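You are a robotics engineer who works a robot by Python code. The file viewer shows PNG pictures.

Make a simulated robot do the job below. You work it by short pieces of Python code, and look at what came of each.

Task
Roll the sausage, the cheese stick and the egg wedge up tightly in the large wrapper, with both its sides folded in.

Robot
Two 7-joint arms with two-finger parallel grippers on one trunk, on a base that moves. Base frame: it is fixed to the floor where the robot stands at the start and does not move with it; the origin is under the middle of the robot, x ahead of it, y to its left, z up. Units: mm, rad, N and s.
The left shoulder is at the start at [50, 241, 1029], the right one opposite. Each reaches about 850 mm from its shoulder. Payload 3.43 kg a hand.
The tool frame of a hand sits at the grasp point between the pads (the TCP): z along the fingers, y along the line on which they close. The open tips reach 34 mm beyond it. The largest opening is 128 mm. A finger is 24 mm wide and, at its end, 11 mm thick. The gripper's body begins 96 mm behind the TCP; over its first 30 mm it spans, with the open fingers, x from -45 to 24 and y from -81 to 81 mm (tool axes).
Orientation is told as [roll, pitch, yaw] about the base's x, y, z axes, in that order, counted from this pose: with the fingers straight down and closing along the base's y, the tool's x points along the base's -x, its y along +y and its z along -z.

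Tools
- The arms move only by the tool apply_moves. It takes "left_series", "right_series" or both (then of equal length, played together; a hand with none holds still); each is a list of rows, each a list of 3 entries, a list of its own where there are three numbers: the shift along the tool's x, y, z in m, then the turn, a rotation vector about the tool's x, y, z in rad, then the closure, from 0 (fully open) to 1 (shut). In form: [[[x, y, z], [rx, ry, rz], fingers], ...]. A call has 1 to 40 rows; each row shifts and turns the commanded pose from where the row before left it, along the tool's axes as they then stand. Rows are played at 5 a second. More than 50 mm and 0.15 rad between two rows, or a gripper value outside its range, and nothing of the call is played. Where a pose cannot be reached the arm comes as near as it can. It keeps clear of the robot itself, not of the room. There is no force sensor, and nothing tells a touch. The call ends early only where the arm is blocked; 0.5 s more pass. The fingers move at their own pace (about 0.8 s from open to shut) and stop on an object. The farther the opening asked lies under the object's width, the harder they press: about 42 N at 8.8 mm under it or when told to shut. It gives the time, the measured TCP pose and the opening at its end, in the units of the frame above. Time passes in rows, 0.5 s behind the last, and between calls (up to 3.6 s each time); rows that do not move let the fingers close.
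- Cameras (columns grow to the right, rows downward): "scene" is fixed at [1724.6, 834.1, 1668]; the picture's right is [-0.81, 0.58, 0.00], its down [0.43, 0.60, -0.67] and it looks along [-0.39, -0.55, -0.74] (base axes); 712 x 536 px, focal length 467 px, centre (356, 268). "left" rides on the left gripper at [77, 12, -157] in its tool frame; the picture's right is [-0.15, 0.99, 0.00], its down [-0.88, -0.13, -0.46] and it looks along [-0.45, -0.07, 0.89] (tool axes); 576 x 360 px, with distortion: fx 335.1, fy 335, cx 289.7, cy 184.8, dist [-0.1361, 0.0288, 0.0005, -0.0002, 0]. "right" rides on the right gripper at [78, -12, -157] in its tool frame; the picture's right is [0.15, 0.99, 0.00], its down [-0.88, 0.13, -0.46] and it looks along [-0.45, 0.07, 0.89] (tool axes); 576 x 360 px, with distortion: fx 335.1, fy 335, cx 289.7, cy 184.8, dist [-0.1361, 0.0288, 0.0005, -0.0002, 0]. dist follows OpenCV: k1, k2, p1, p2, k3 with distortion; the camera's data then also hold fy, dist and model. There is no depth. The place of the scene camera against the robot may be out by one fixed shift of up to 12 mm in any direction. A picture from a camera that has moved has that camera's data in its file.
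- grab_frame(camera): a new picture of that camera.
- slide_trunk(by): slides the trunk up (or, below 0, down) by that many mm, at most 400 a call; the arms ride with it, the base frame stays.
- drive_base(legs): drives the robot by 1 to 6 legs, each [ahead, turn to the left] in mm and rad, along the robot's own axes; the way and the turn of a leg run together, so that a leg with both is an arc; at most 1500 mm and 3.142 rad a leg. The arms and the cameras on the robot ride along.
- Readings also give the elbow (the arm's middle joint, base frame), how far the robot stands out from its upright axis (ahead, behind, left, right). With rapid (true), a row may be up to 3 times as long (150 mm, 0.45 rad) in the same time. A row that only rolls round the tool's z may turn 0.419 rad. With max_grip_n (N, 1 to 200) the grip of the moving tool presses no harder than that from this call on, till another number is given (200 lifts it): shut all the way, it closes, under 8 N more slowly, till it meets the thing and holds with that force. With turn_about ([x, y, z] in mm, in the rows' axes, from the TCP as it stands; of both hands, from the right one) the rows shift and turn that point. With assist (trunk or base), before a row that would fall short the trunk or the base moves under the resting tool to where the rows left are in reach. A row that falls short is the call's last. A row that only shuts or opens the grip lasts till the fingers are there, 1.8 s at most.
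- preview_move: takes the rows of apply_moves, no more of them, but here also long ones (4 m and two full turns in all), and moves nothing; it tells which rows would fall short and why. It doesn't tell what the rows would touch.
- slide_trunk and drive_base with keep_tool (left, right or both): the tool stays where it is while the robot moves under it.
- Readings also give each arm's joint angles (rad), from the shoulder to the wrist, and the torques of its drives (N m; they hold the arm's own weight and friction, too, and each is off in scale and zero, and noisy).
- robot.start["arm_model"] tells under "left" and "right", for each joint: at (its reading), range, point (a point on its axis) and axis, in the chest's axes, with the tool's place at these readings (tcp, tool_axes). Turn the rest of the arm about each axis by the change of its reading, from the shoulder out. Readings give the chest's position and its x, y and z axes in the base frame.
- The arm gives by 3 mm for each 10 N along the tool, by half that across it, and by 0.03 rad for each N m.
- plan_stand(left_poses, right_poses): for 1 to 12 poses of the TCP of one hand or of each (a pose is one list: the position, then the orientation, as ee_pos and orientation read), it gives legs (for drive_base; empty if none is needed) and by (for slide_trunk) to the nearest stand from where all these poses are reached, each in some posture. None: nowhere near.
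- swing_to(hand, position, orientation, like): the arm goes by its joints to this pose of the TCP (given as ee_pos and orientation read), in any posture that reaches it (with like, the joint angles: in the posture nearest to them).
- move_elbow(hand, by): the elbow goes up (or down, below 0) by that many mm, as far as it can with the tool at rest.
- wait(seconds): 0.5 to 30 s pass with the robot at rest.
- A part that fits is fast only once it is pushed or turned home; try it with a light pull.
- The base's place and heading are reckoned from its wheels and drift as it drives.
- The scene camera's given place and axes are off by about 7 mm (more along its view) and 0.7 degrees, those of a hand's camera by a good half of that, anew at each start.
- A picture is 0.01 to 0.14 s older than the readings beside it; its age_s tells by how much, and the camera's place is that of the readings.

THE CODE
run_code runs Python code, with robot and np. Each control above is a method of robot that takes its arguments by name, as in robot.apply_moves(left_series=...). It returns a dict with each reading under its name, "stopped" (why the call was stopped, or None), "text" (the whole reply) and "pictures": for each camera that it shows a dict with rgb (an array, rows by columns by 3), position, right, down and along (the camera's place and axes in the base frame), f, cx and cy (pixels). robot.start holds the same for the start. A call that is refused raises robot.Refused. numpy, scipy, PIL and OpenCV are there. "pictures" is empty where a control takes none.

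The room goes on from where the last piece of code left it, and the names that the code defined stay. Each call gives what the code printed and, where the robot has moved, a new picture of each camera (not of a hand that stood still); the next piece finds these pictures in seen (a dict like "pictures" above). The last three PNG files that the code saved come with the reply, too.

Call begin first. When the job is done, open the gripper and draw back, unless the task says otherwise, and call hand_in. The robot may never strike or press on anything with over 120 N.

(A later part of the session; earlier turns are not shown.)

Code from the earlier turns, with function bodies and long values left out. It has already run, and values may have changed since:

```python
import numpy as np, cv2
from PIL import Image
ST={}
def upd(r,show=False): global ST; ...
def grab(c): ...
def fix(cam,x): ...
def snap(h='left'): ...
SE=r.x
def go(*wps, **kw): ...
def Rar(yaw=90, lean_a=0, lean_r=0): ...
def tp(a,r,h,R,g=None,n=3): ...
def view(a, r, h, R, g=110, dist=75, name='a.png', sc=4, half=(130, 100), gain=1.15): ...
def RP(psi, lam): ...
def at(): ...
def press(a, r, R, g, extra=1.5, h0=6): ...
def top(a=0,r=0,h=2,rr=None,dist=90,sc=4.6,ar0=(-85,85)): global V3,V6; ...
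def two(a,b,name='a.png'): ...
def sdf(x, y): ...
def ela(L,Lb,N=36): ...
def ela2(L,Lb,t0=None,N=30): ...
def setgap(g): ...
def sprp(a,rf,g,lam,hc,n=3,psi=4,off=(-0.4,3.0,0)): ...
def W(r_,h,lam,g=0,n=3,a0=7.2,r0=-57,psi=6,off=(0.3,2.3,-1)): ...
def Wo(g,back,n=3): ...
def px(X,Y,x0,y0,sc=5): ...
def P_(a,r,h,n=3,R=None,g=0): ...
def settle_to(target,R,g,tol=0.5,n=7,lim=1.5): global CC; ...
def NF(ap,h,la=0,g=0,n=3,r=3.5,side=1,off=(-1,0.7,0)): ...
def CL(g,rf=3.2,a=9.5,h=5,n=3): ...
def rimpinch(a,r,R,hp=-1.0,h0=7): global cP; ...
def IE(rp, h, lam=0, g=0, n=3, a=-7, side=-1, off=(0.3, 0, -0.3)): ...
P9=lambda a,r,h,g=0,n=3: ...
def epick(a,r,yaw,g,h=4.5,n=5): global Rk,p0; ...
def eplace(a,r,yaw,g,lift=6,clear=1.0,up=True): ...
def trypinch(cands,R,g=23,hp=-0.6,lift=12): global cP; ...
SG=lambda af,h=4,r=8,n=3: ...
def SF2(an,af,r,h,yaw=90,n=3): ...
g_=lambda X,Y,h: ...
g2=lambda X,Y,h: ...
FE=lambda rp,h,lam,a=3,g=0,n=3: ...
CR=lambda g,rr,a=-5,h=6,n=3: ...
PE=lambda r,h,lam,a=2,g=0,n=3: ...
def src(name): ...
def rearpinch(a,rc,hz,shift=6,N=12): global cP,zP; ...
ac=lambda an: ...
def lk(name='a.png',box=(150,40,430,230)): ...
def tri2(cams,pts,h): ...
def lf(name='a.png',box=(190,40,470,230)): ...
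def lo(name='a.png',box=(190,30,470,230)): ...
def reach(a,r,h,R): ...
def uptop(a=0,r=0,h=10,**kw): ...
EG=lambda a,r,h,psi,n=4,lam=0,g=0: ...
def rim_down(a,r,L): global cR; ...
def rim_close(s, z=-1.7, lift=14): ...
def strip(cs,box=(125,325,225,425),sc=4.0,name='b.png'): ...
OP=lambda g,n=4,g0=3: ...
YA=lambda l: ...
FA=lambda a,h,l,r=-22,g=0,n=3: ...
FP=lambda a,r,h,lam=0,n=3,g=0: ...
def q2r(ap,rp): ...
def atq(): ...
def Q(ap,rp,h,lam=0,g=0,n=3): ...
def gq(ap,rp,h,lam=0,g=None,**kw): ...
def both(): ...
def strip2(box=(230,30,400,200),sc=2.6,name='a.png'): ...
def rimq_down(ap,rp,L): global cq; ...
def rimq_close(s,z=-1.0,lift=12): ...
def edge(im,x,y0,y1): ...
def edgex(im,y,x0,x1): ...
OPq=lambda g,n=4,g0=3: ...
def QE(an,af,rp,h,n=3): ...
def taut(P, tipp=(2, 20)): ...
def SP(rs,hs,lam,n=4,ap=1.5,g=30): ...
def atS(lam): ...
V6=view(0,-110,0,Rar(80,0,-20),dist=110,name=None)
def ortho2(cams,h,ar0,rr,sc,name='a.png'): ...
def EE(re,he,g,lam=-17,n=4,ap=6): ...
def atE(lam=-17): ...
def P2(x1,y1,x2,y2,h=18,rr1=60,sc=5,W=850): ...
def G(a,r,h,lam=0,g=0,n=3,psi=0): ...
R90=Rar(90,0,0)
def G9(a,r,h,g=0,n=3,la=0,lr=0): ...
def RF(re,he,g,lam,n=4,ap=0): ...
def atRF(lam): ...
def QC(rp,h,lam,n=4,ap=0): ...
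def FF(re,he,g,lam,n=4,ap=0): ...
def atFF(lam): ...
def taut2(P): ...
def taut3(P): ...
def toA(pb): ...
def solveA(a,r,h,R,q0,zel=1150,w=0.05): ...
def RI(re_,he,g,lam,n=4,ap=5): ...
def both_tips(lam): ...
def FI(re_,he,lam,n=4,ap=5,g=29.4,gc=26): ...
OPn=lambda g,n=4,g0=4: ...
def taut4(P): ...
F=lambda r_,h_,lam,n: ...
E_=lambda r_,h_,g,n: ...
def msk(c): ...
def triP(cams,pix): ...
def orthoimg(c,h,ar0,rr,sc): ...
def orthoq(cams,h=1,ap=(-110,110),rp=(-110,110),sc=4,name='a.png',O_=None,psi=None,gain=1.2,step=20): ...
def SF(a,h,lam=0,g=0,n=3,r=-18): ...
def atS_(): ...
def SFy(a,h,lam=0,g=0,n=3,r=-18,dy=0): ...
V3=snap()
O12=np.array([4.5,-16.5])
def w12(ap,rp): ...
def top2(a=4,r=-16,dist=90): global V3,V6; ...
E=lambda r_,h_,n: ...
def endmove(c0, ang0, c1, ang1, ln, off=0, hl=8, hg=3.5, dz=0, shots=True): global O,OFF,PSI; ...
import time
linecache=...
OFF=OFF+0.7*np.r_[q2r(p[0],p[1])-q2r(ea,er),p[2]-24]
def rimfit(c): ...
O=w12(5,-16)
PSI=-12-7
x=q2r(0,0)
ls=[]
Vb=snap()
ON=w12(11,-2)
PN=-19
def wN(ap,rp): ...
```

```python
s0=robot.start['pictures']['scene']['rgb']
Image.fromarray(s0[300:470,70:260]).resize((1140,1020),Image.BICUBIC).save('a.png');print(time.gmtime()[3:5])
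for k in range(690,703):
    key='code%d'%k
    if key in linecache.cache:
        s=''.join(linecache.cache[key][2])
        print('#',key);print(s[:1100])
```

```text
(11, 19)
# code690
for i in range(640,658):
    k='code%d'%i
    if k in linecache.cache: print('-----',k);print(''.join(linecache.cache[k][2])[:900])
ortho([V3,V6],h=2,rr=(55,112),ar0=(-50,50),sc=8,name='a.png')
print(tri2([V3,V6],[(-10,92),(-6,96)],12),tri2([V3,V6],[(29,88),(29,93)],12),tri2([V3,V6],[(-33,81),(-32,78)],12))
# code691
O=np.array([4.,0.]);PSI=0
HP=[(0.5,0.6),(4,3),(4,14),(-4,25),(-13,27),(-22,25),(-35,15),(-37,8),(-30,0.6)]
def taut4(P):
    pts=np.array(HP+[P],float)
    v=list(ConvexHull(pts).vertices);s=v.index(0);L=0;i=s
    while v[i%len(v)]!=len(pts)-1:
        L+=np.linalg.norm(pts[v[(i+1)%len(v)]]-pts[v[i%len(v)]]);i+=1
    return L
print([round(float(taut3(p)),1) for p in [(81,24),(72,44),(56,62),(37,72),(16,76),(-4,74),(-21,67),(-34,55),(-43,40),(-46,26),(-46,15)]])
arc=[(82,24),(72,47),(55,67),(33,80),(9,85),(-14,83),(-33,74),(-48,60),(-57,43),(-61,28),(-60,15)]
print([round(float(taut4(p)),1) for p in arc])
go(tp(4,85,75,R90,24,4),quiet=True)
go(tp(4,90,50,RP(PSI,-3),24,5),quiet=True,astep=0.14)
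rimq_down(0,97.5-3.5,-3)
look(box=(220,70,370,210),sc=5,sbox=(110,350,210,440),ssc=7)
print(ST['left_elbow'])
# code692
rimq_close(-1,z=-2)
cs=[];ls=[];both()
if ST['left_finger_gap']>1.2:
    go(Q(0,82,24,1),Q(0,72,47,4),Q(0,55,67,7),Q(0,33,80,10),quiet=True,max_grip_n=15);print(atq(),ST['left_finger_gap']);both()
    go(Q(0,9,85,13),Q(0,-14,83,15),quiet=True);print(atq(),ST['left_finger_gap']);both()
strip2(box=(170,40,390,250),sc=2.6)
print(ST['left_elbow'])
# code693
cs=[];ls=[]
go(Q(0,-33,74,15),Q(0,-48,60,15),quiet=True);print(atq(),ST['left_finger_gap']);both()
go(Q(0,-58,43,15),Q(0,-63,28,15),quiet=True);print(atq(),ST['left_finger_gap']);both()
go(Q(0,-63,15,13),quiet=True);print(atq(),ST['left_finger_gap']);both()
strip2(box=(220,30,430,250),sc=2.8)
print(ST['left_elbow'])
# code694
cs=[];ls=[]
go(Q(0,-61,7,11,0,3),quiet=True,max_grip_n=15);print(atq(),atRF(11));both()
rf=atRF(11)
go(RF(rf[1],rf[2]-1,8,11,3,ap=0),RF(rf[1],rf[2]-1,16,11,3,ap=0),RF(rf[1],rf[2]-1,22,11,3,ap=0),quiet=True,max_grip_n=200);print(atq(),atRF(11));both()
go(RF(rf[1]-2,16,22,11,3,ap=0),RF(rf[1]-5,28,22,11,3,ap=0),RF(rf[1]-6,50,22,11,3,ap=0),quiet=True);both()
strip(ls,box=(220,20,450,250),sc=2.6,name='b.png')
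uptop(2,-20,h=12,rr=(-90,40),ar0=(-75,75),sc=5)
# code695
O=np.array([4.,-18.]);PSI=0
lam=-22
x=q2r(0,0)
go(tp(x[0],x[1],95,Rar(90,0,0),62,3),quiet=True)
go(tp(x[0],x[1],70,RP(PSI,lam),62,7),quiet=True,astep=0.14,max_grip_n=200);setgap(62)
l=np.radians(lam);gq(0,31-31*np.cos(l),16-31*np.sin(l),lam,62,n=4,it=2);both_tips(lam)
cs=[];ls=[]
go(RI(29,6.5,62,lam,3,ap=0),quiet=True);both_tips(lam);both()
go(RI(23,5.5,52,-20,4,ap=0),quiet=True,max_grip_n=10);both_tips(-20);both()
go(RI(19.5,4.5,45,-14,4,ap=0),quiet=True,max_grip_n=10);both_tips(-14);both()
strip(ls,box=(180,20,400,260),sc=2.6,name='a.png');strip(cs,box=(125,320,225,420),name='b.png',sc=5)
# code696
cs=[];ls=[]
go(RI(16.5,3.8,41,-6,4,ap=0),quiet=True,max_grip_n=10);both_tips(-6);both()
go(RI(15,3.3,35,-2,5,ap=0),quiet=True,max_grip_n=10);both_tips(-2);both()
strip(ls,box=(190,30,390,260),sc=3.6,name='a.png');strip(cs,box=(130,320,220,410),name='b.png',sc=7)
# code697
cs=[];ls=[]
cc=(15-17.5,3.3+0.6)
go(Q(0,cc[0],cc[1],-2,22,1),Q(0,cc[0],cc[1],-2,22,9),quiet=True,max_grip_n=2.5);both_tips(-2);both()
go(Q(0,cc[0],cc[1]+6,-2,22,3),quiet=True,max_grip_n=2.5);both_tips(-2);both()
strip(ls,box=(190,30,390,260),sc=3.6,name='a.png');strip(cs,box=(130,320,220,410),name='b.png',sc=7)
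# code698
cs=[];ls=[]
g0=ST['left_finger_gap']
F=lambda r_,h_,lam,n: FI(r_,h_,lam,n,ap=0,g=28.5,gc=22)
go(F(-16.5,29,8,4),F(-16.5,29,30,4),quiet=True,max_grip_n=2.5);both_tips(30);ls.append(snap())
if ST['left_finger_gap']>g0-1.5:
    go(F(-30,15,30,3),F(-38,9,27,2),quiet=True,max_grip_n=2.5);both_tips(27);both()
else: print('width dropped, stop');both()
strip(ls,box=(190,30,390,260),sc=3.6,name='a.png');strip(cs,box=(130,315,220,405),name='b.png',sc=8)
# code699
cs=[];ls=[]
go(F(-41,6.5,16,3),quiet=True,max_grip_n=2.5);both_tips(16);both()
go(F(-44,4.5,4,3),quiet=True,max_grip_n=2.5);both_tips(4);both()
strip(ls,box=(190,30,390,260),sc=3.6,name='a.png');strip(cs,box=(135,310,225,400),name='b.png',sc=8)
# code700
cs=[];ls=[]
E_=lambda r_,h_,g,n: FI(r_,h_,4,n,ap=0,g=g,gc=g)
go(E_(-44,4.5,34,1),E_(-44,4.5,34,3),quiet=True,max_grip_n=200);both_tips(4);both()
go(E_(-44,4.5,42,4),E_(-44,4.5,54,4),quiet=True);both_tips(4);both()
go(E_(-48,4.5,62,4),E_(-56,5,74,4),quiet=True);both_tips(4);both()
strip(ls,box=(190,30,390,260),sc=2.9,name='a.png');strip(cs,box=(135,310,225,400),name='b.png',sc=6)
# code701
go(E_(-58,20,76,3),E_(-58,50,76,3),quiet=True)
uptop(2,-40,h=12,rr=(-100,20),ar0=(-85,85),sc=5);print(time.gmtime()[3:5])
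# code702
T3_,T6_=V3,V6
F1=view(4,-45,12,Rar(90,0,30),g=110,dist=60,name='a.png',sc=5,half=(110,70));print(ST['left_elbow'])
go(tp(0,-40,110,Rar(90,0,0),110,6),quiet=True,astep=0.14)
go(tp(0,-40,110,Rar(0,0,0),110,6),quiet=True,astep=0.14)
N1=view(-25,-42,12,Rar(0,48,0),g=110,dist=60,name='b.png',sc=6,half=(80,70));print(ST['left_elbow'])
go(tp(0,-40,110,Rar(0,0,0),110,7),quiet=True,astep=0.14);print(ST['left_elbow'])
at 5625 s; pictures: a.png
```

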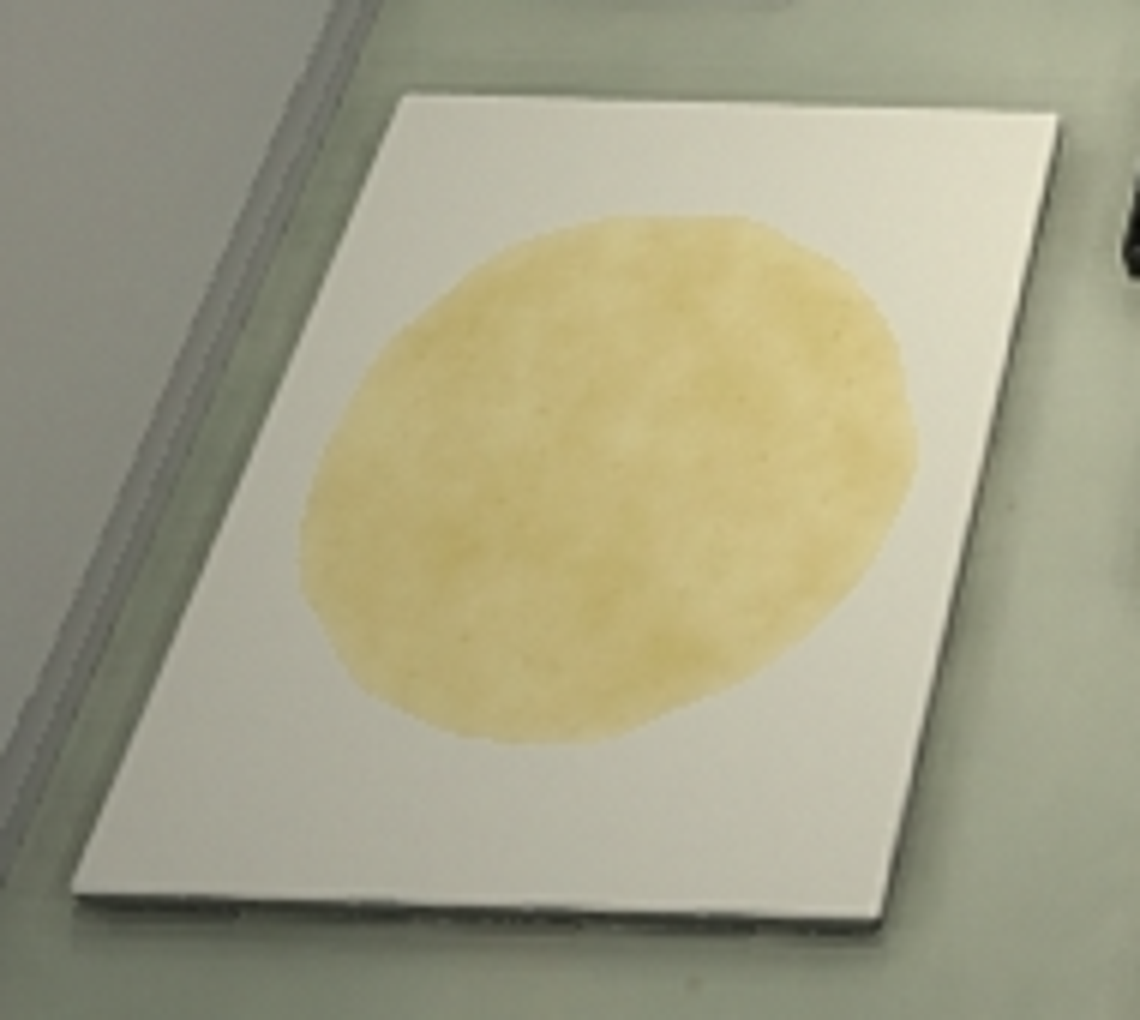

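```python
def endmoveN(c0,ang0,c1,ang1,ln,off=0,hl=8,hg=3.5,dz=0):
    global O,PSI,OFF
    g0=ln+14
    O=wN(*c0);PSI=PN+90+ang0;x=q2r(off,0)
    go(tp(x[0],x[1],60,RP(PSI,0),g0,6),quiet=True,astep=0.14,max_grip_n=200);setgap(g0)
    gq(off,0,30,0,g0,n=3,it=2);gq(off,0,11,0,g0,n=4,it=2)
    go(Q(off,0,hg,0,g0,4),quiet=True);both()
    go(Q(off,0,hg,0,ln+8,3),Q(off,0,hg,0,ln+2,3),quiet=True,max_grip_n=3)
    go(Q(off,0,hg,0,ln-7,3),Q(off,0,hg,0,ln-7,5),quiet=True,max_grip_n=3);p0=atq();g=ST['left_finger_gap'];print('grip',p0,g)
    if abs(g-ln)>2.5: print('bad width');both();return False
    go(Q(off,0,hg+hl,0,ln-7,5),quiet=True);both()
    O=wN(*c1);PSI=PN+90+ang1
    go(Q(p0[0],0,hg+hl,0,ln-7,10),quiet=True)
    for hh in (p0[2]+7,p0[2]+4.5,p0[2]+2.5):
        go(Q(p0[0],0,hh,0,ln-7,4 if hh>p0[2]+6 else 2),quiet=True);p=atq();OFF=OFF+np.r_[q2r(p[0],p[1])-q2r(p0[0],0),p[2]-hh]*0.6
    go(Q(p0[0],0,p0[2]+dz,0,ln-7,3),quiet=True);print('set',atq(),'want',p0);both()
    go(Q(p0[0],0,p0[2]+dz,0,ln+6,3),Q(p0[0],0,p0[2]+dz,0,g0,4),quiet=True,max_grip_n=20)
    go(Q(p0[0],0,45,0,g0,5),quiet=True);return True
cs=[];ls=[]
ok=endmoveN((-29,66.6),9.3,(0,7),0,67.5,off=3,hl=22,dz=0.3)
strip(ls,box=(180,60,400,240),sc=2.7,name='b.png')
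top2(10,-5);orthoq([V3,V6],h=9,ap=(-65,55),rp=(-25,85),sc=7,psi=PN,O_=ON,step=10)
```

```text
gap set 81.0
at [ 7.6 53.9 30.7] off [5.6 6.5 3.1] gap 81.0
 q [ 1.9  1.9 30.7]
at [ 7.8 53.7 10.9] off [6.1 5.9 3.5] gap 81.0
 q [ 1.8  1.6 10.9]
grip [ 3.2 -1.2  3.1] 67.6
set [ 1.1 -0.7  3.6] want [ 3.2 -1.2  3.1]
at 5653 s; pictures: scene, b.png, a.png
```

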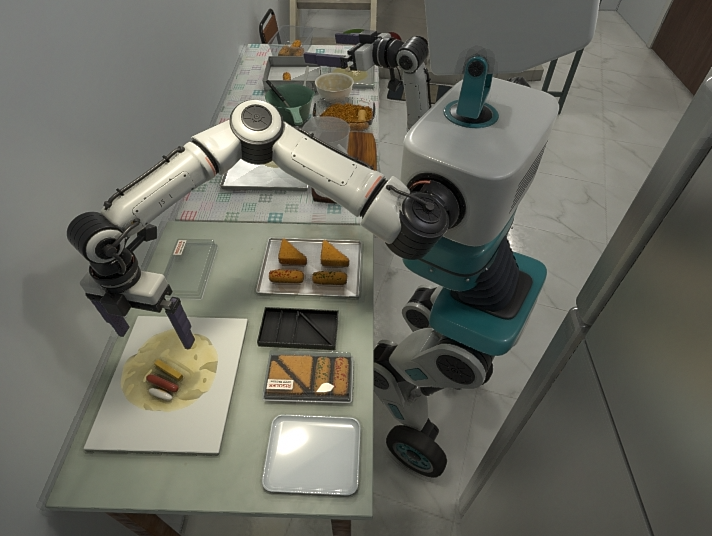

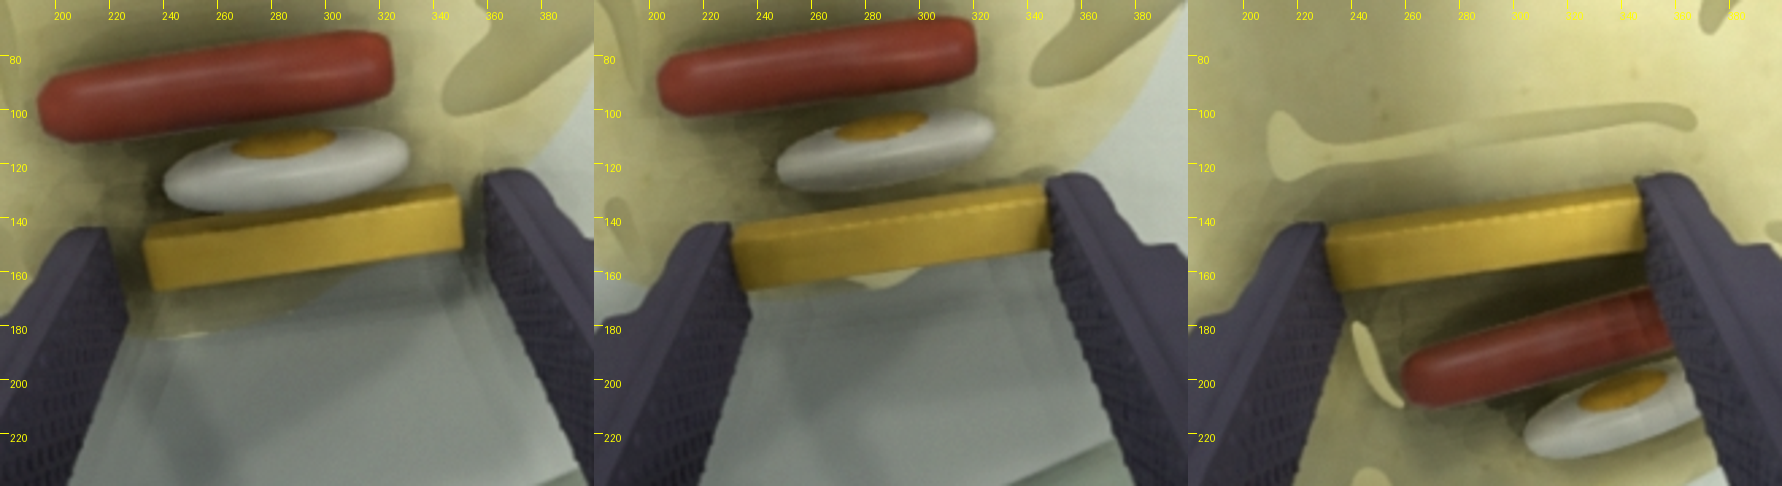

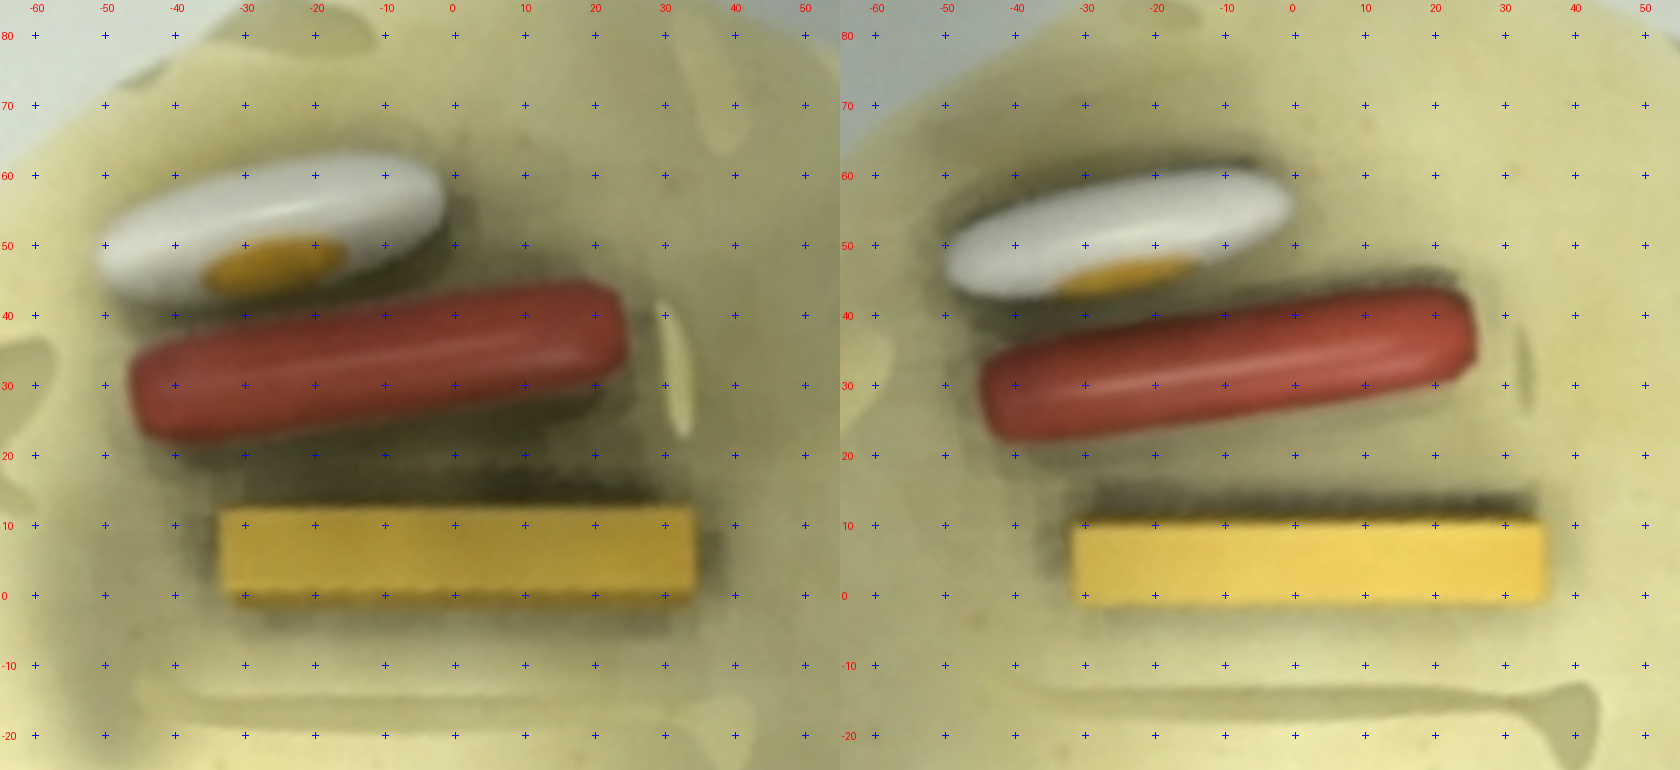

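```python
cs=[];ls=[]
ok=endmoveN((-10.3,33.2),8.5,(0.8,19.2),0,71,off=0,hl=6,dz=0.3)
strip(ls,box=(180,60,400,240),sc=2.7,name='b.png')
top2(10,-5);orthoq([V3,V6],h=9,ap=(-65,55),rp=(-25,85),sc=7,psi=PN,O_=ON,step=10)
```

```text
gap set 85.3
at [15.8 15.  30.3] off [7.  5.8 4.3] gap 85.3
 q [ 1.   0.3 30.3]
at [15.7 14.5 10.5] off [6.8 6.3 3.8] gap 85.3
 q [ 0.5  0.3 10.5]
grip [-0.5 -0.5  3. ] 71.3
set [-0.4 -0.3  3. ] want [-0.5 -0.5  3. ]
at 5681 s; pictures: scene, b.png, a.png
```

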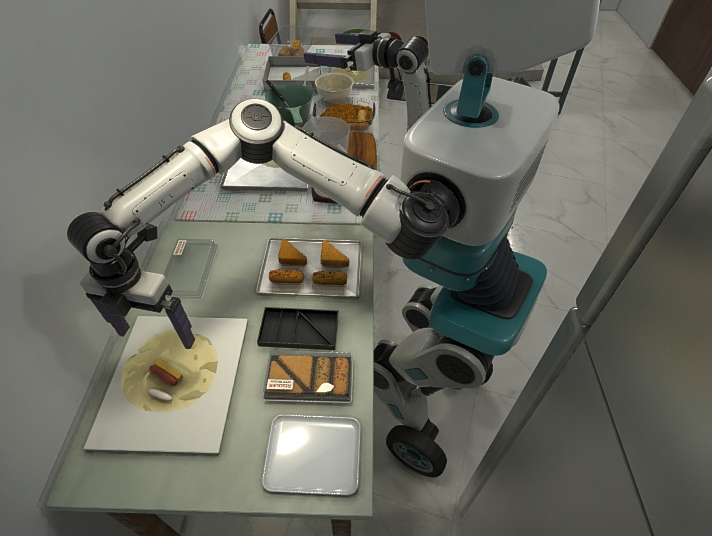

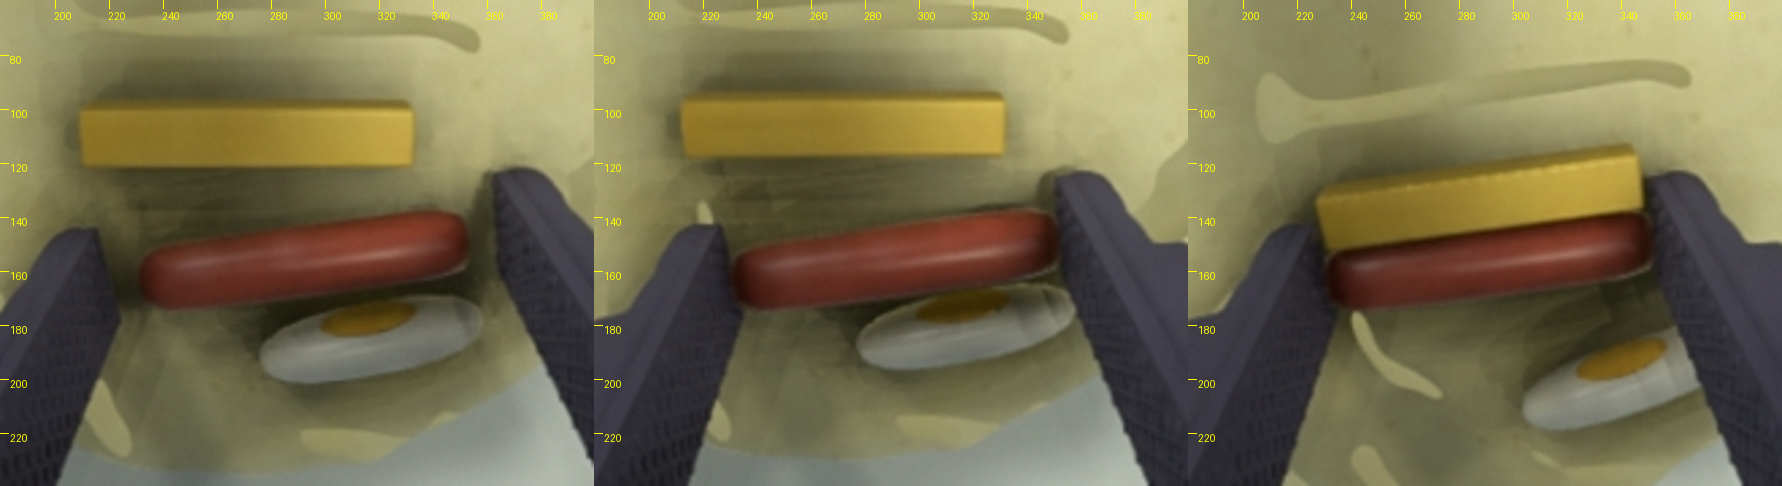

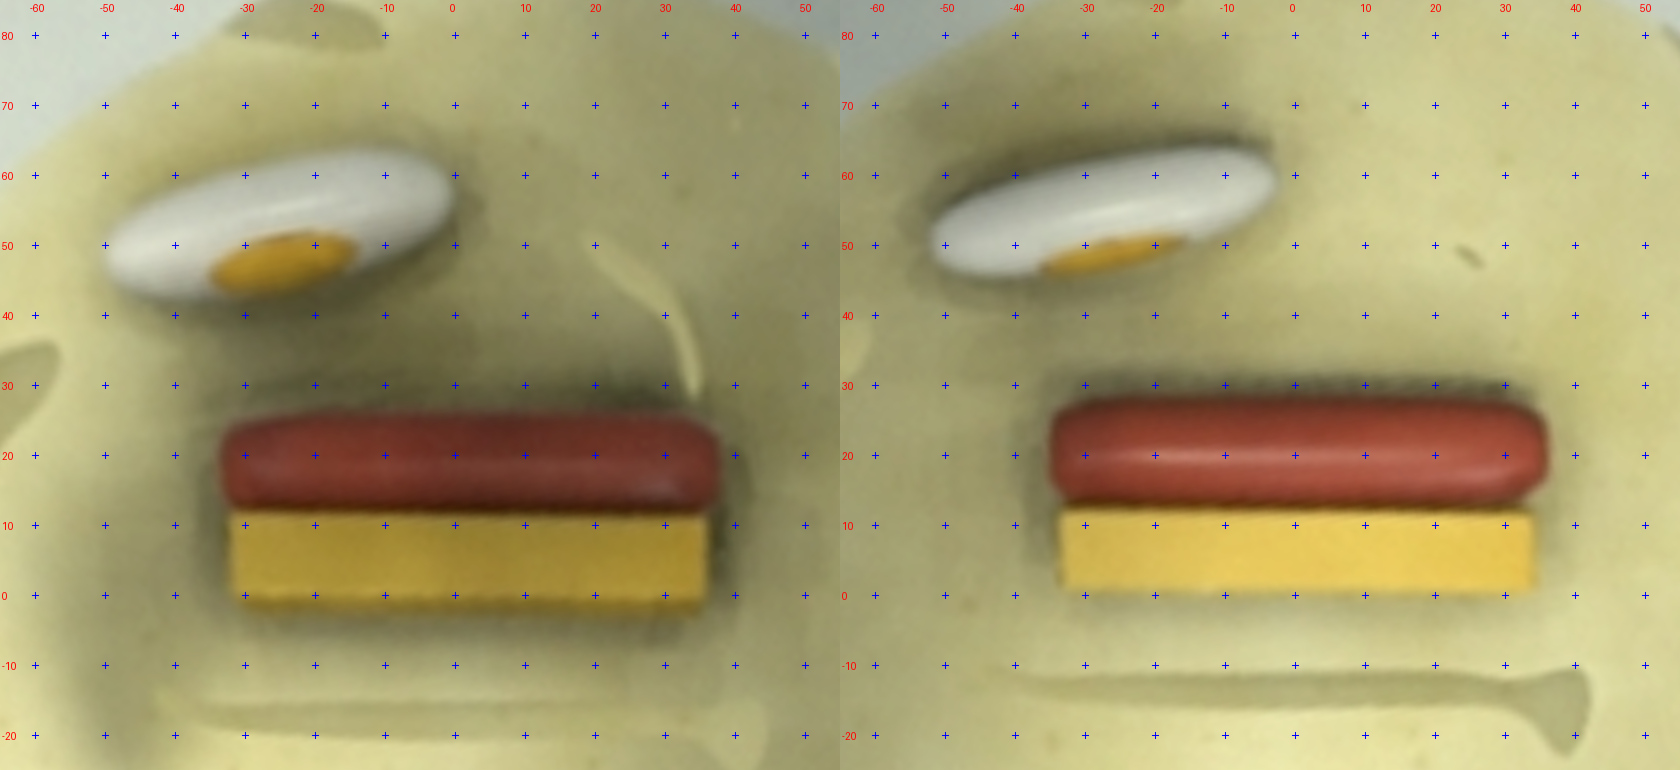

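```python
O=wN(-26,53.5);PSI=PN+10.5
x=q2r(0,10)
go(tp(x[0],x[1],80,R90,50,4),quiet=True,max_grip_n=200,astep=0.14)
go(tp(x[0],x[1],55,RP(PSI,0),44,7),quiet=True,astep=0.14);setgap(44);print(ST['left_elbow'])
E=lambda r_,h_,n:EE(r_,h_,44,0,n,-2)
gq(-2,-10+22,32,0,44,n=3,it=2)
gq(-2,-10+22,21,0,44,n=3,it=2)
cs=[];ls=[]
go(E(-9.5,12.5,4),quiet=True);print(atE(0));both()
go(E(-4,12,4),quiet=True);print(atE(0));both()
go(E(-0.5,11,3),quiet=True);print(atE(0));both()
go(E(-4,13,2),E(-6,30,3),quiet=True);print(atE(0));both()
strip(ls,box=(200,60,380,220),sc=2.6,name='a.png')
```

```text
gap set 43.9
[1524.7, 225.4, 1210.9]
at [ 7.1 51.1 32.2] off [7.4 7.  3. ] gap 43.9
 q [-2.5 12.6 32.2]
at [ 6.2 50.1 20. ] off [6.5 5.3 3.3] gap 43.9
 q [-3.2 11.4 20. ]
[-1.1 -9.  13.2 43.9]
[-0.  -4.6 12.2 43.9]
[-0.7  0.2 11.  43.9]
[-1.5 -6.1 31.1 43.9]
at 5694 s; pictures: scene, left, a.png
```

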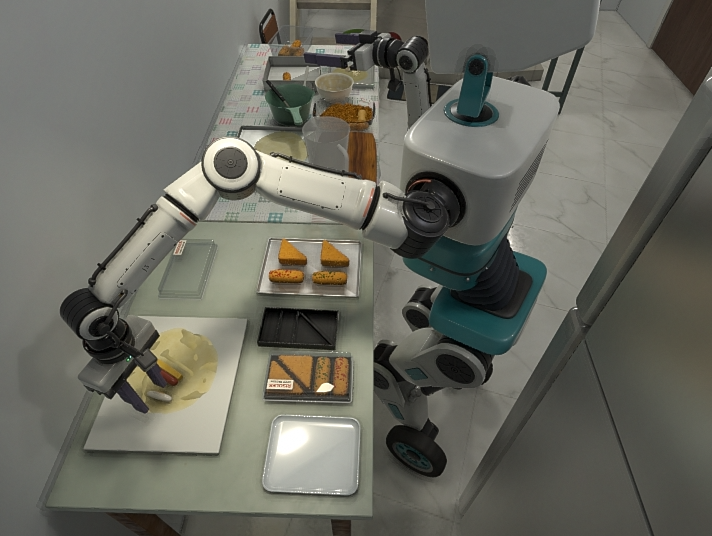

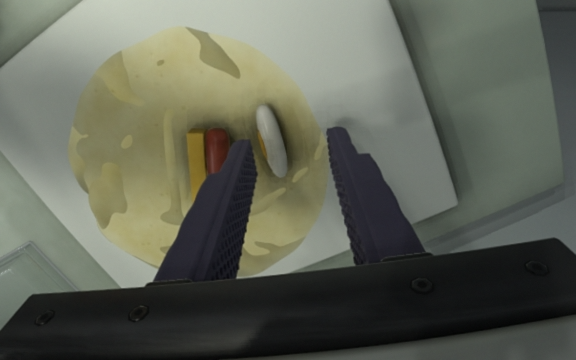

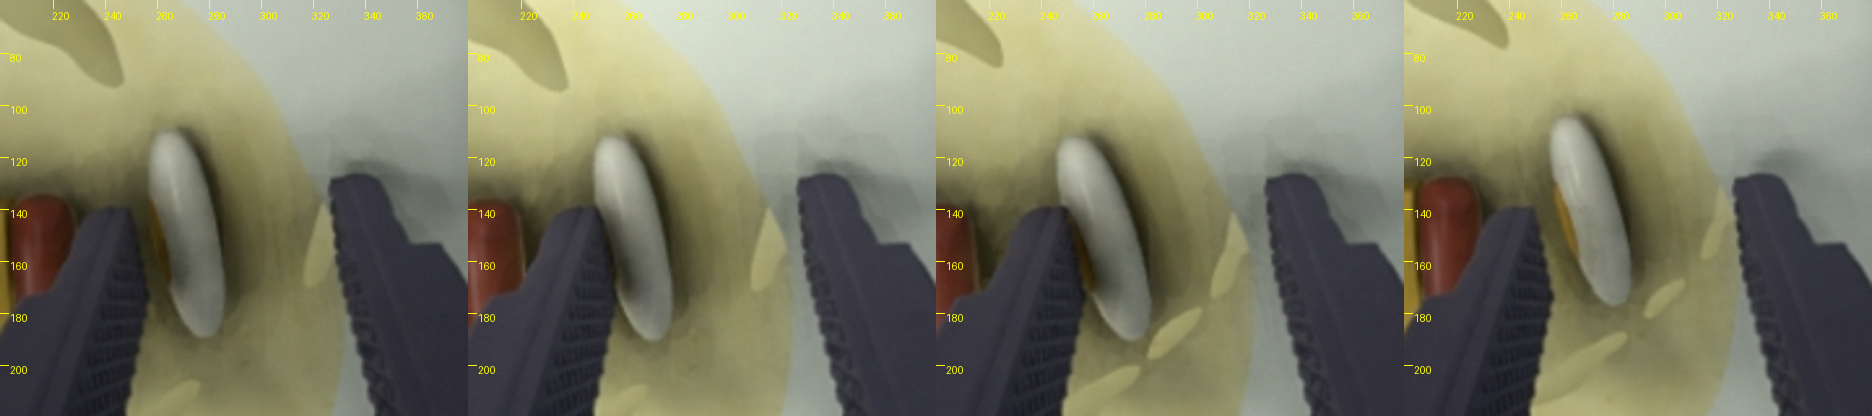

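```python
cs=[];ls=[]
E=lambda r_,h_,n:EE(r_,h_,44,0,n,0)
go(E(-8.5,20,3),E(-8.5,9.5,3),E(-4.5,9.5,3),quiet=True);print(atE(0));both()
go(E(-1,12.5,3),E(3,14.5,3),quiet=True);print(atE(0));both()
go(E(7,15.5,3),quiet=True);print(atE(0));both()
go(E(5,19,2),E(0,32,3),quiet=True);print(atE(0));both()
strip(ls,box=(200,60,380,220),sc=2.6,name='a.png')
```

```text
[ 0.8 -2.8 11.4 43.9]
[ 1.4  4.1 15.9 43.9]
[ 1.1  7.4 16.3 43.9]
[ 1.8  1.6 31.8 43.9]
at 5700 s; pictures: scene, left, a.png
```

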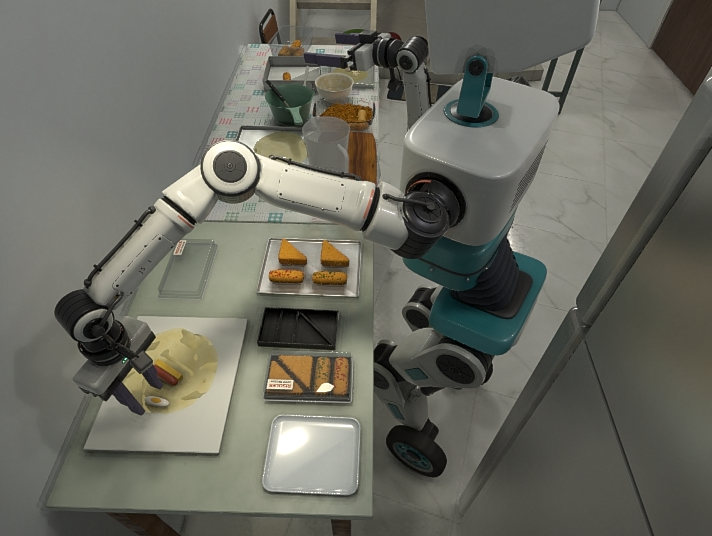

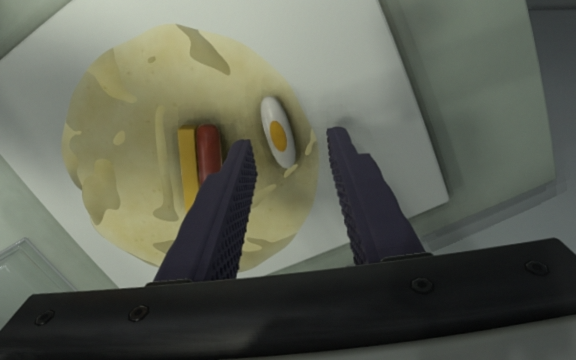

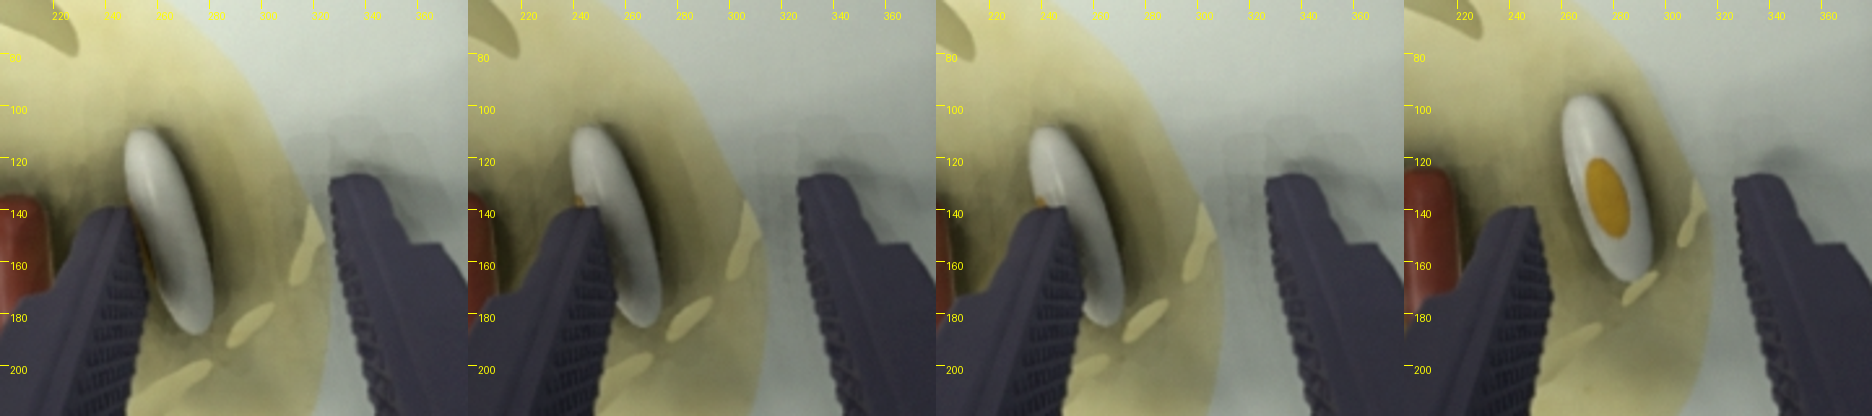

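```python
top2(10,5);orthoq([V3,V6],h=7.5,ap=(-65,55),rp=(-25,95),sc=7,psi=PN,O_=ON,step=10)
```

```text
at 5706 s; pictures: scene, left, a.png
```

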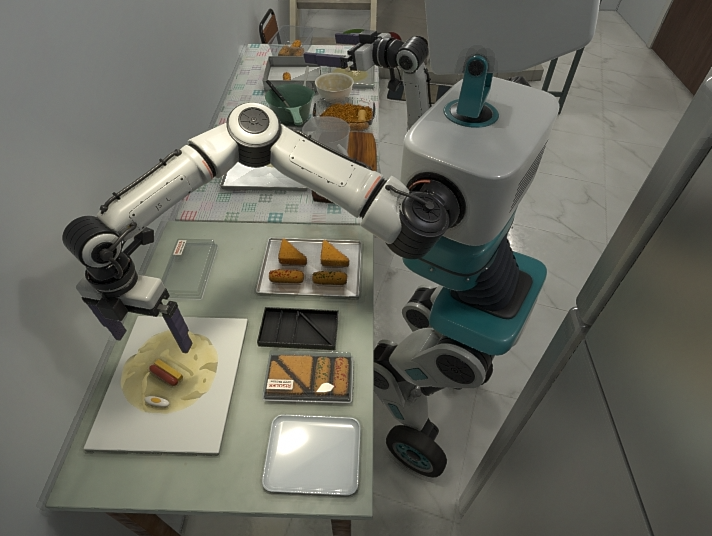

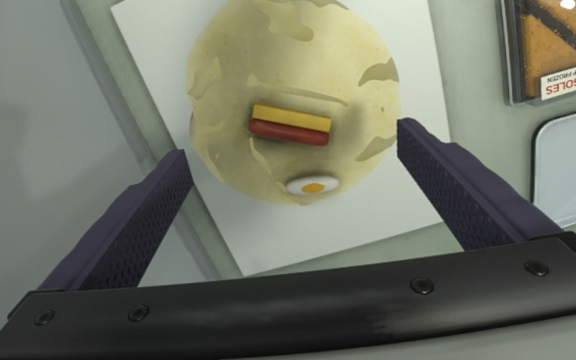

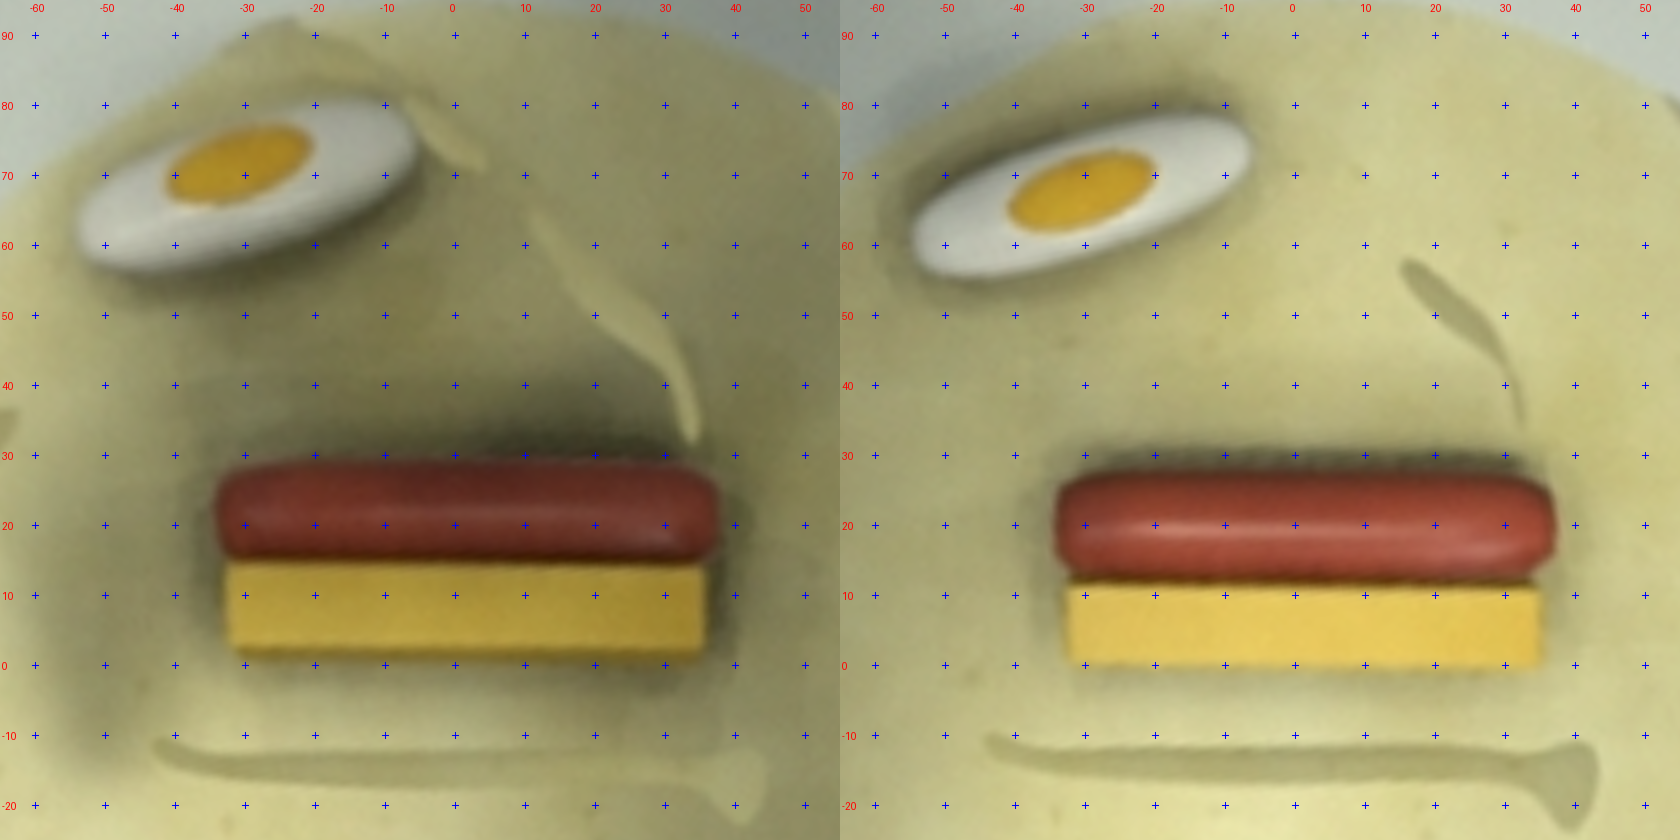

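```python
O=wN(-30,67.8);PSI=PN+16
x=q2r(0,0)
go(tp(x[0],x[1],85,R90,40,4),quiet=True,max_grip_n=200,astep=0.14)
go(tp(x[0],x[1],55,RP(PSI,2),28,7),quiet=True,astep=0.14);setgap(28);print(ST['left_elbow'])
gq(0,0,28,2,28,n=3,it=2)
gq(0,0,14,2,28,n=3,it=2)
cs=[];ls=[]
go(Q(0,0,8,2,28,3),Q(0,0,5,2,28,3),quiet=True);print(atq());both()
go(Q(0,0,4.8,2,21,3),Q(0,0,4.8,2,17,3),quiet=True,max_grip_n=4)
go(Q(0,0,4.8,2,9,3),Q(0,0,4.8,2,9,4),quiet=True,max_grip_n=4);pE=atq();print(pE,ST['left_finger_gap']);both()
go(Q(0,0,11,2,9,3),Q(0,0,38,2,9,4),quiet=True);print(atq(),ST['left_finger_gap'])
O=ON.copy();PSI=PN;L=14;ea=1.2+pE[0];er=9
go(Q(ea,er,38,L,9,10),quiet=True);print(atq())
for hh in (29,25,22.5):
    go(Q(ea,er,hh,L,9,3),quiet=True);p=atq();OFF=OFF+0.6*np.r_[q2r(p[0],p[1])-q2r(ea,er),p[2]-hh];print(p,OFF)
both()
go(Q(ea,er,20.3,L,9,3),quiet=True);print(atq());both()
strip(ls,box=(220,70,370,220),sc=3,name='a.png');strip(cs[-2:],box=(130,335,210,410),name='b.png',sc=8)
```

```text
gap set 27.9
[1519.8, 220.8, 1211.3]
at [ 8.7 53.4 28. ] off [8.1 5.1 4.1] gap 27.9
 q [ 0.1  0.3 28. ]
at [ 8.2 52.8 13.2] off [8.4 5.9 4.1] gap 27.9
 q [-0.3 -0.3 13.2]
[-0.3 -1.2  4.4]
[-0.5 -1.3  4.2] 16.4
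[-0.7  0.3 38.1] 16.4
[-0.   8.5 38.7]
[-0.6  7.7 29.8] [7.4  5.41 4.56]
[ 1.5  9.6 25.1] [7.97 5.59 4.62]
[ 0.3  9.8 22.1] [7.9  6.12 4.38]
[ 0.7  9.1 20.5]
at 5727 s; pictures: scene, left, a.png, b.png
```

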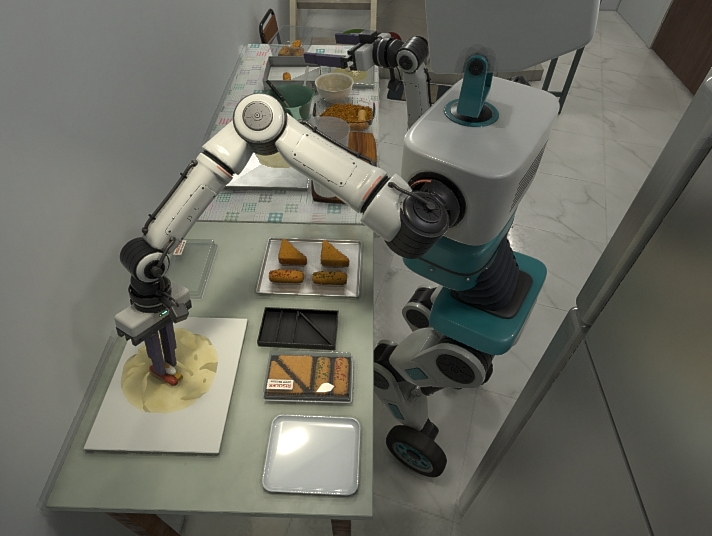

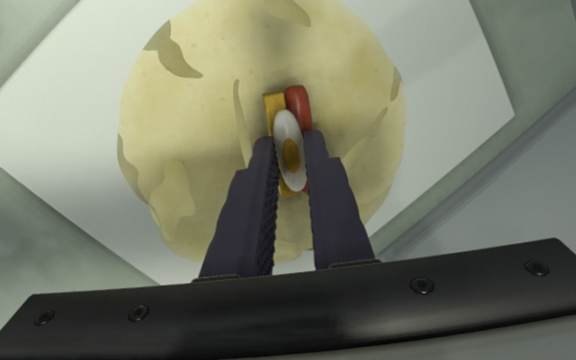

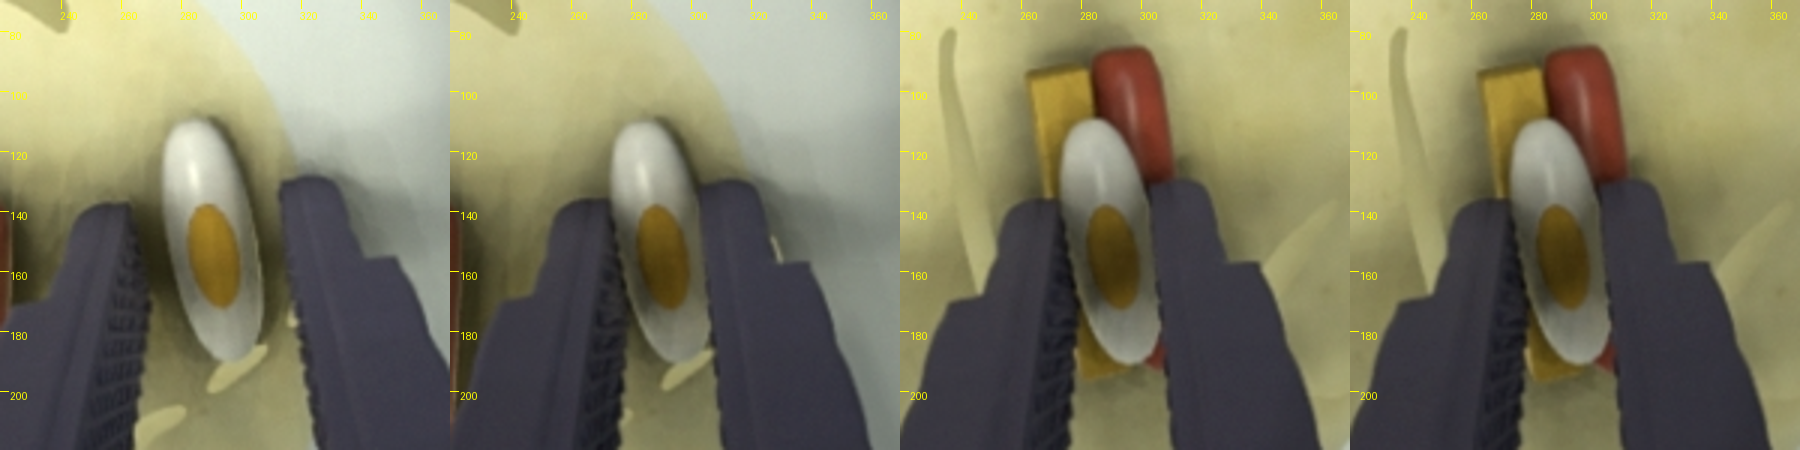

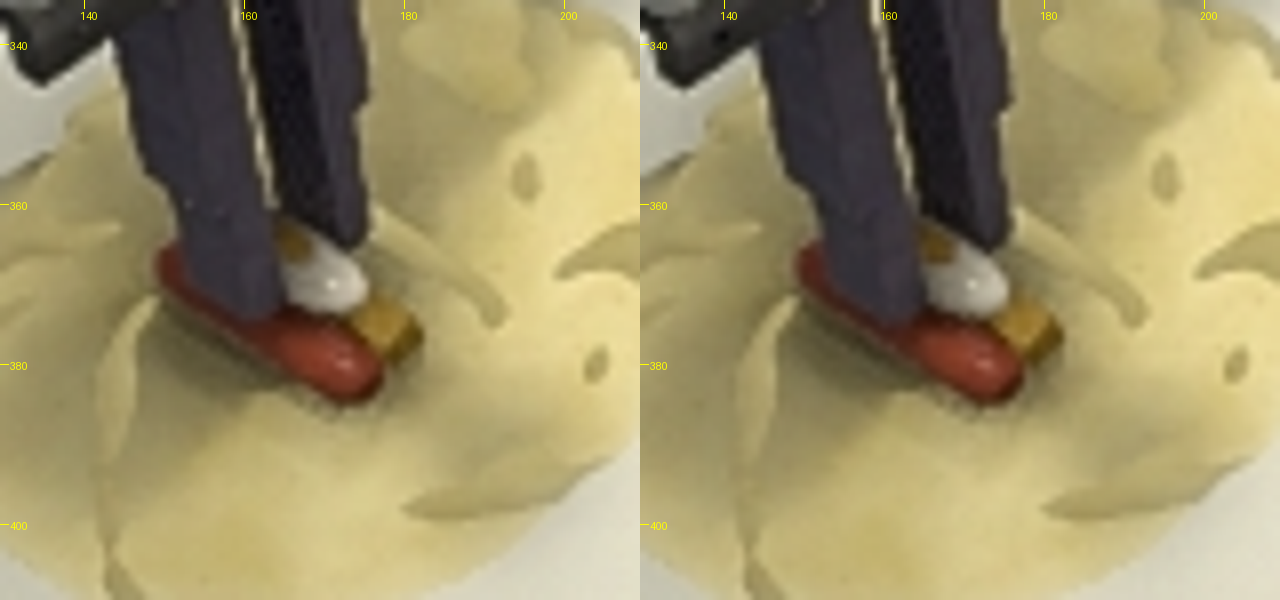

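```python
cs=[];ls=[]
go(Q(ea,8.4,18.6,L,9,3),quiet=True);print(atq());both()
go(Q(ea,8.4,17.2,L,9,2),quiet=True);print(atq());both()
strip(ls,box=(240,70,340,210),sc=6,name='a.png');strip(cs[-2:],box=(140,345,200,400),name='b.png',sc=10)
```

```text
[-0.1  9.2 18.6]
[-0.6  8.7 17.5]
at 5729 s; pictures: scene, left, a.png, b.png
```

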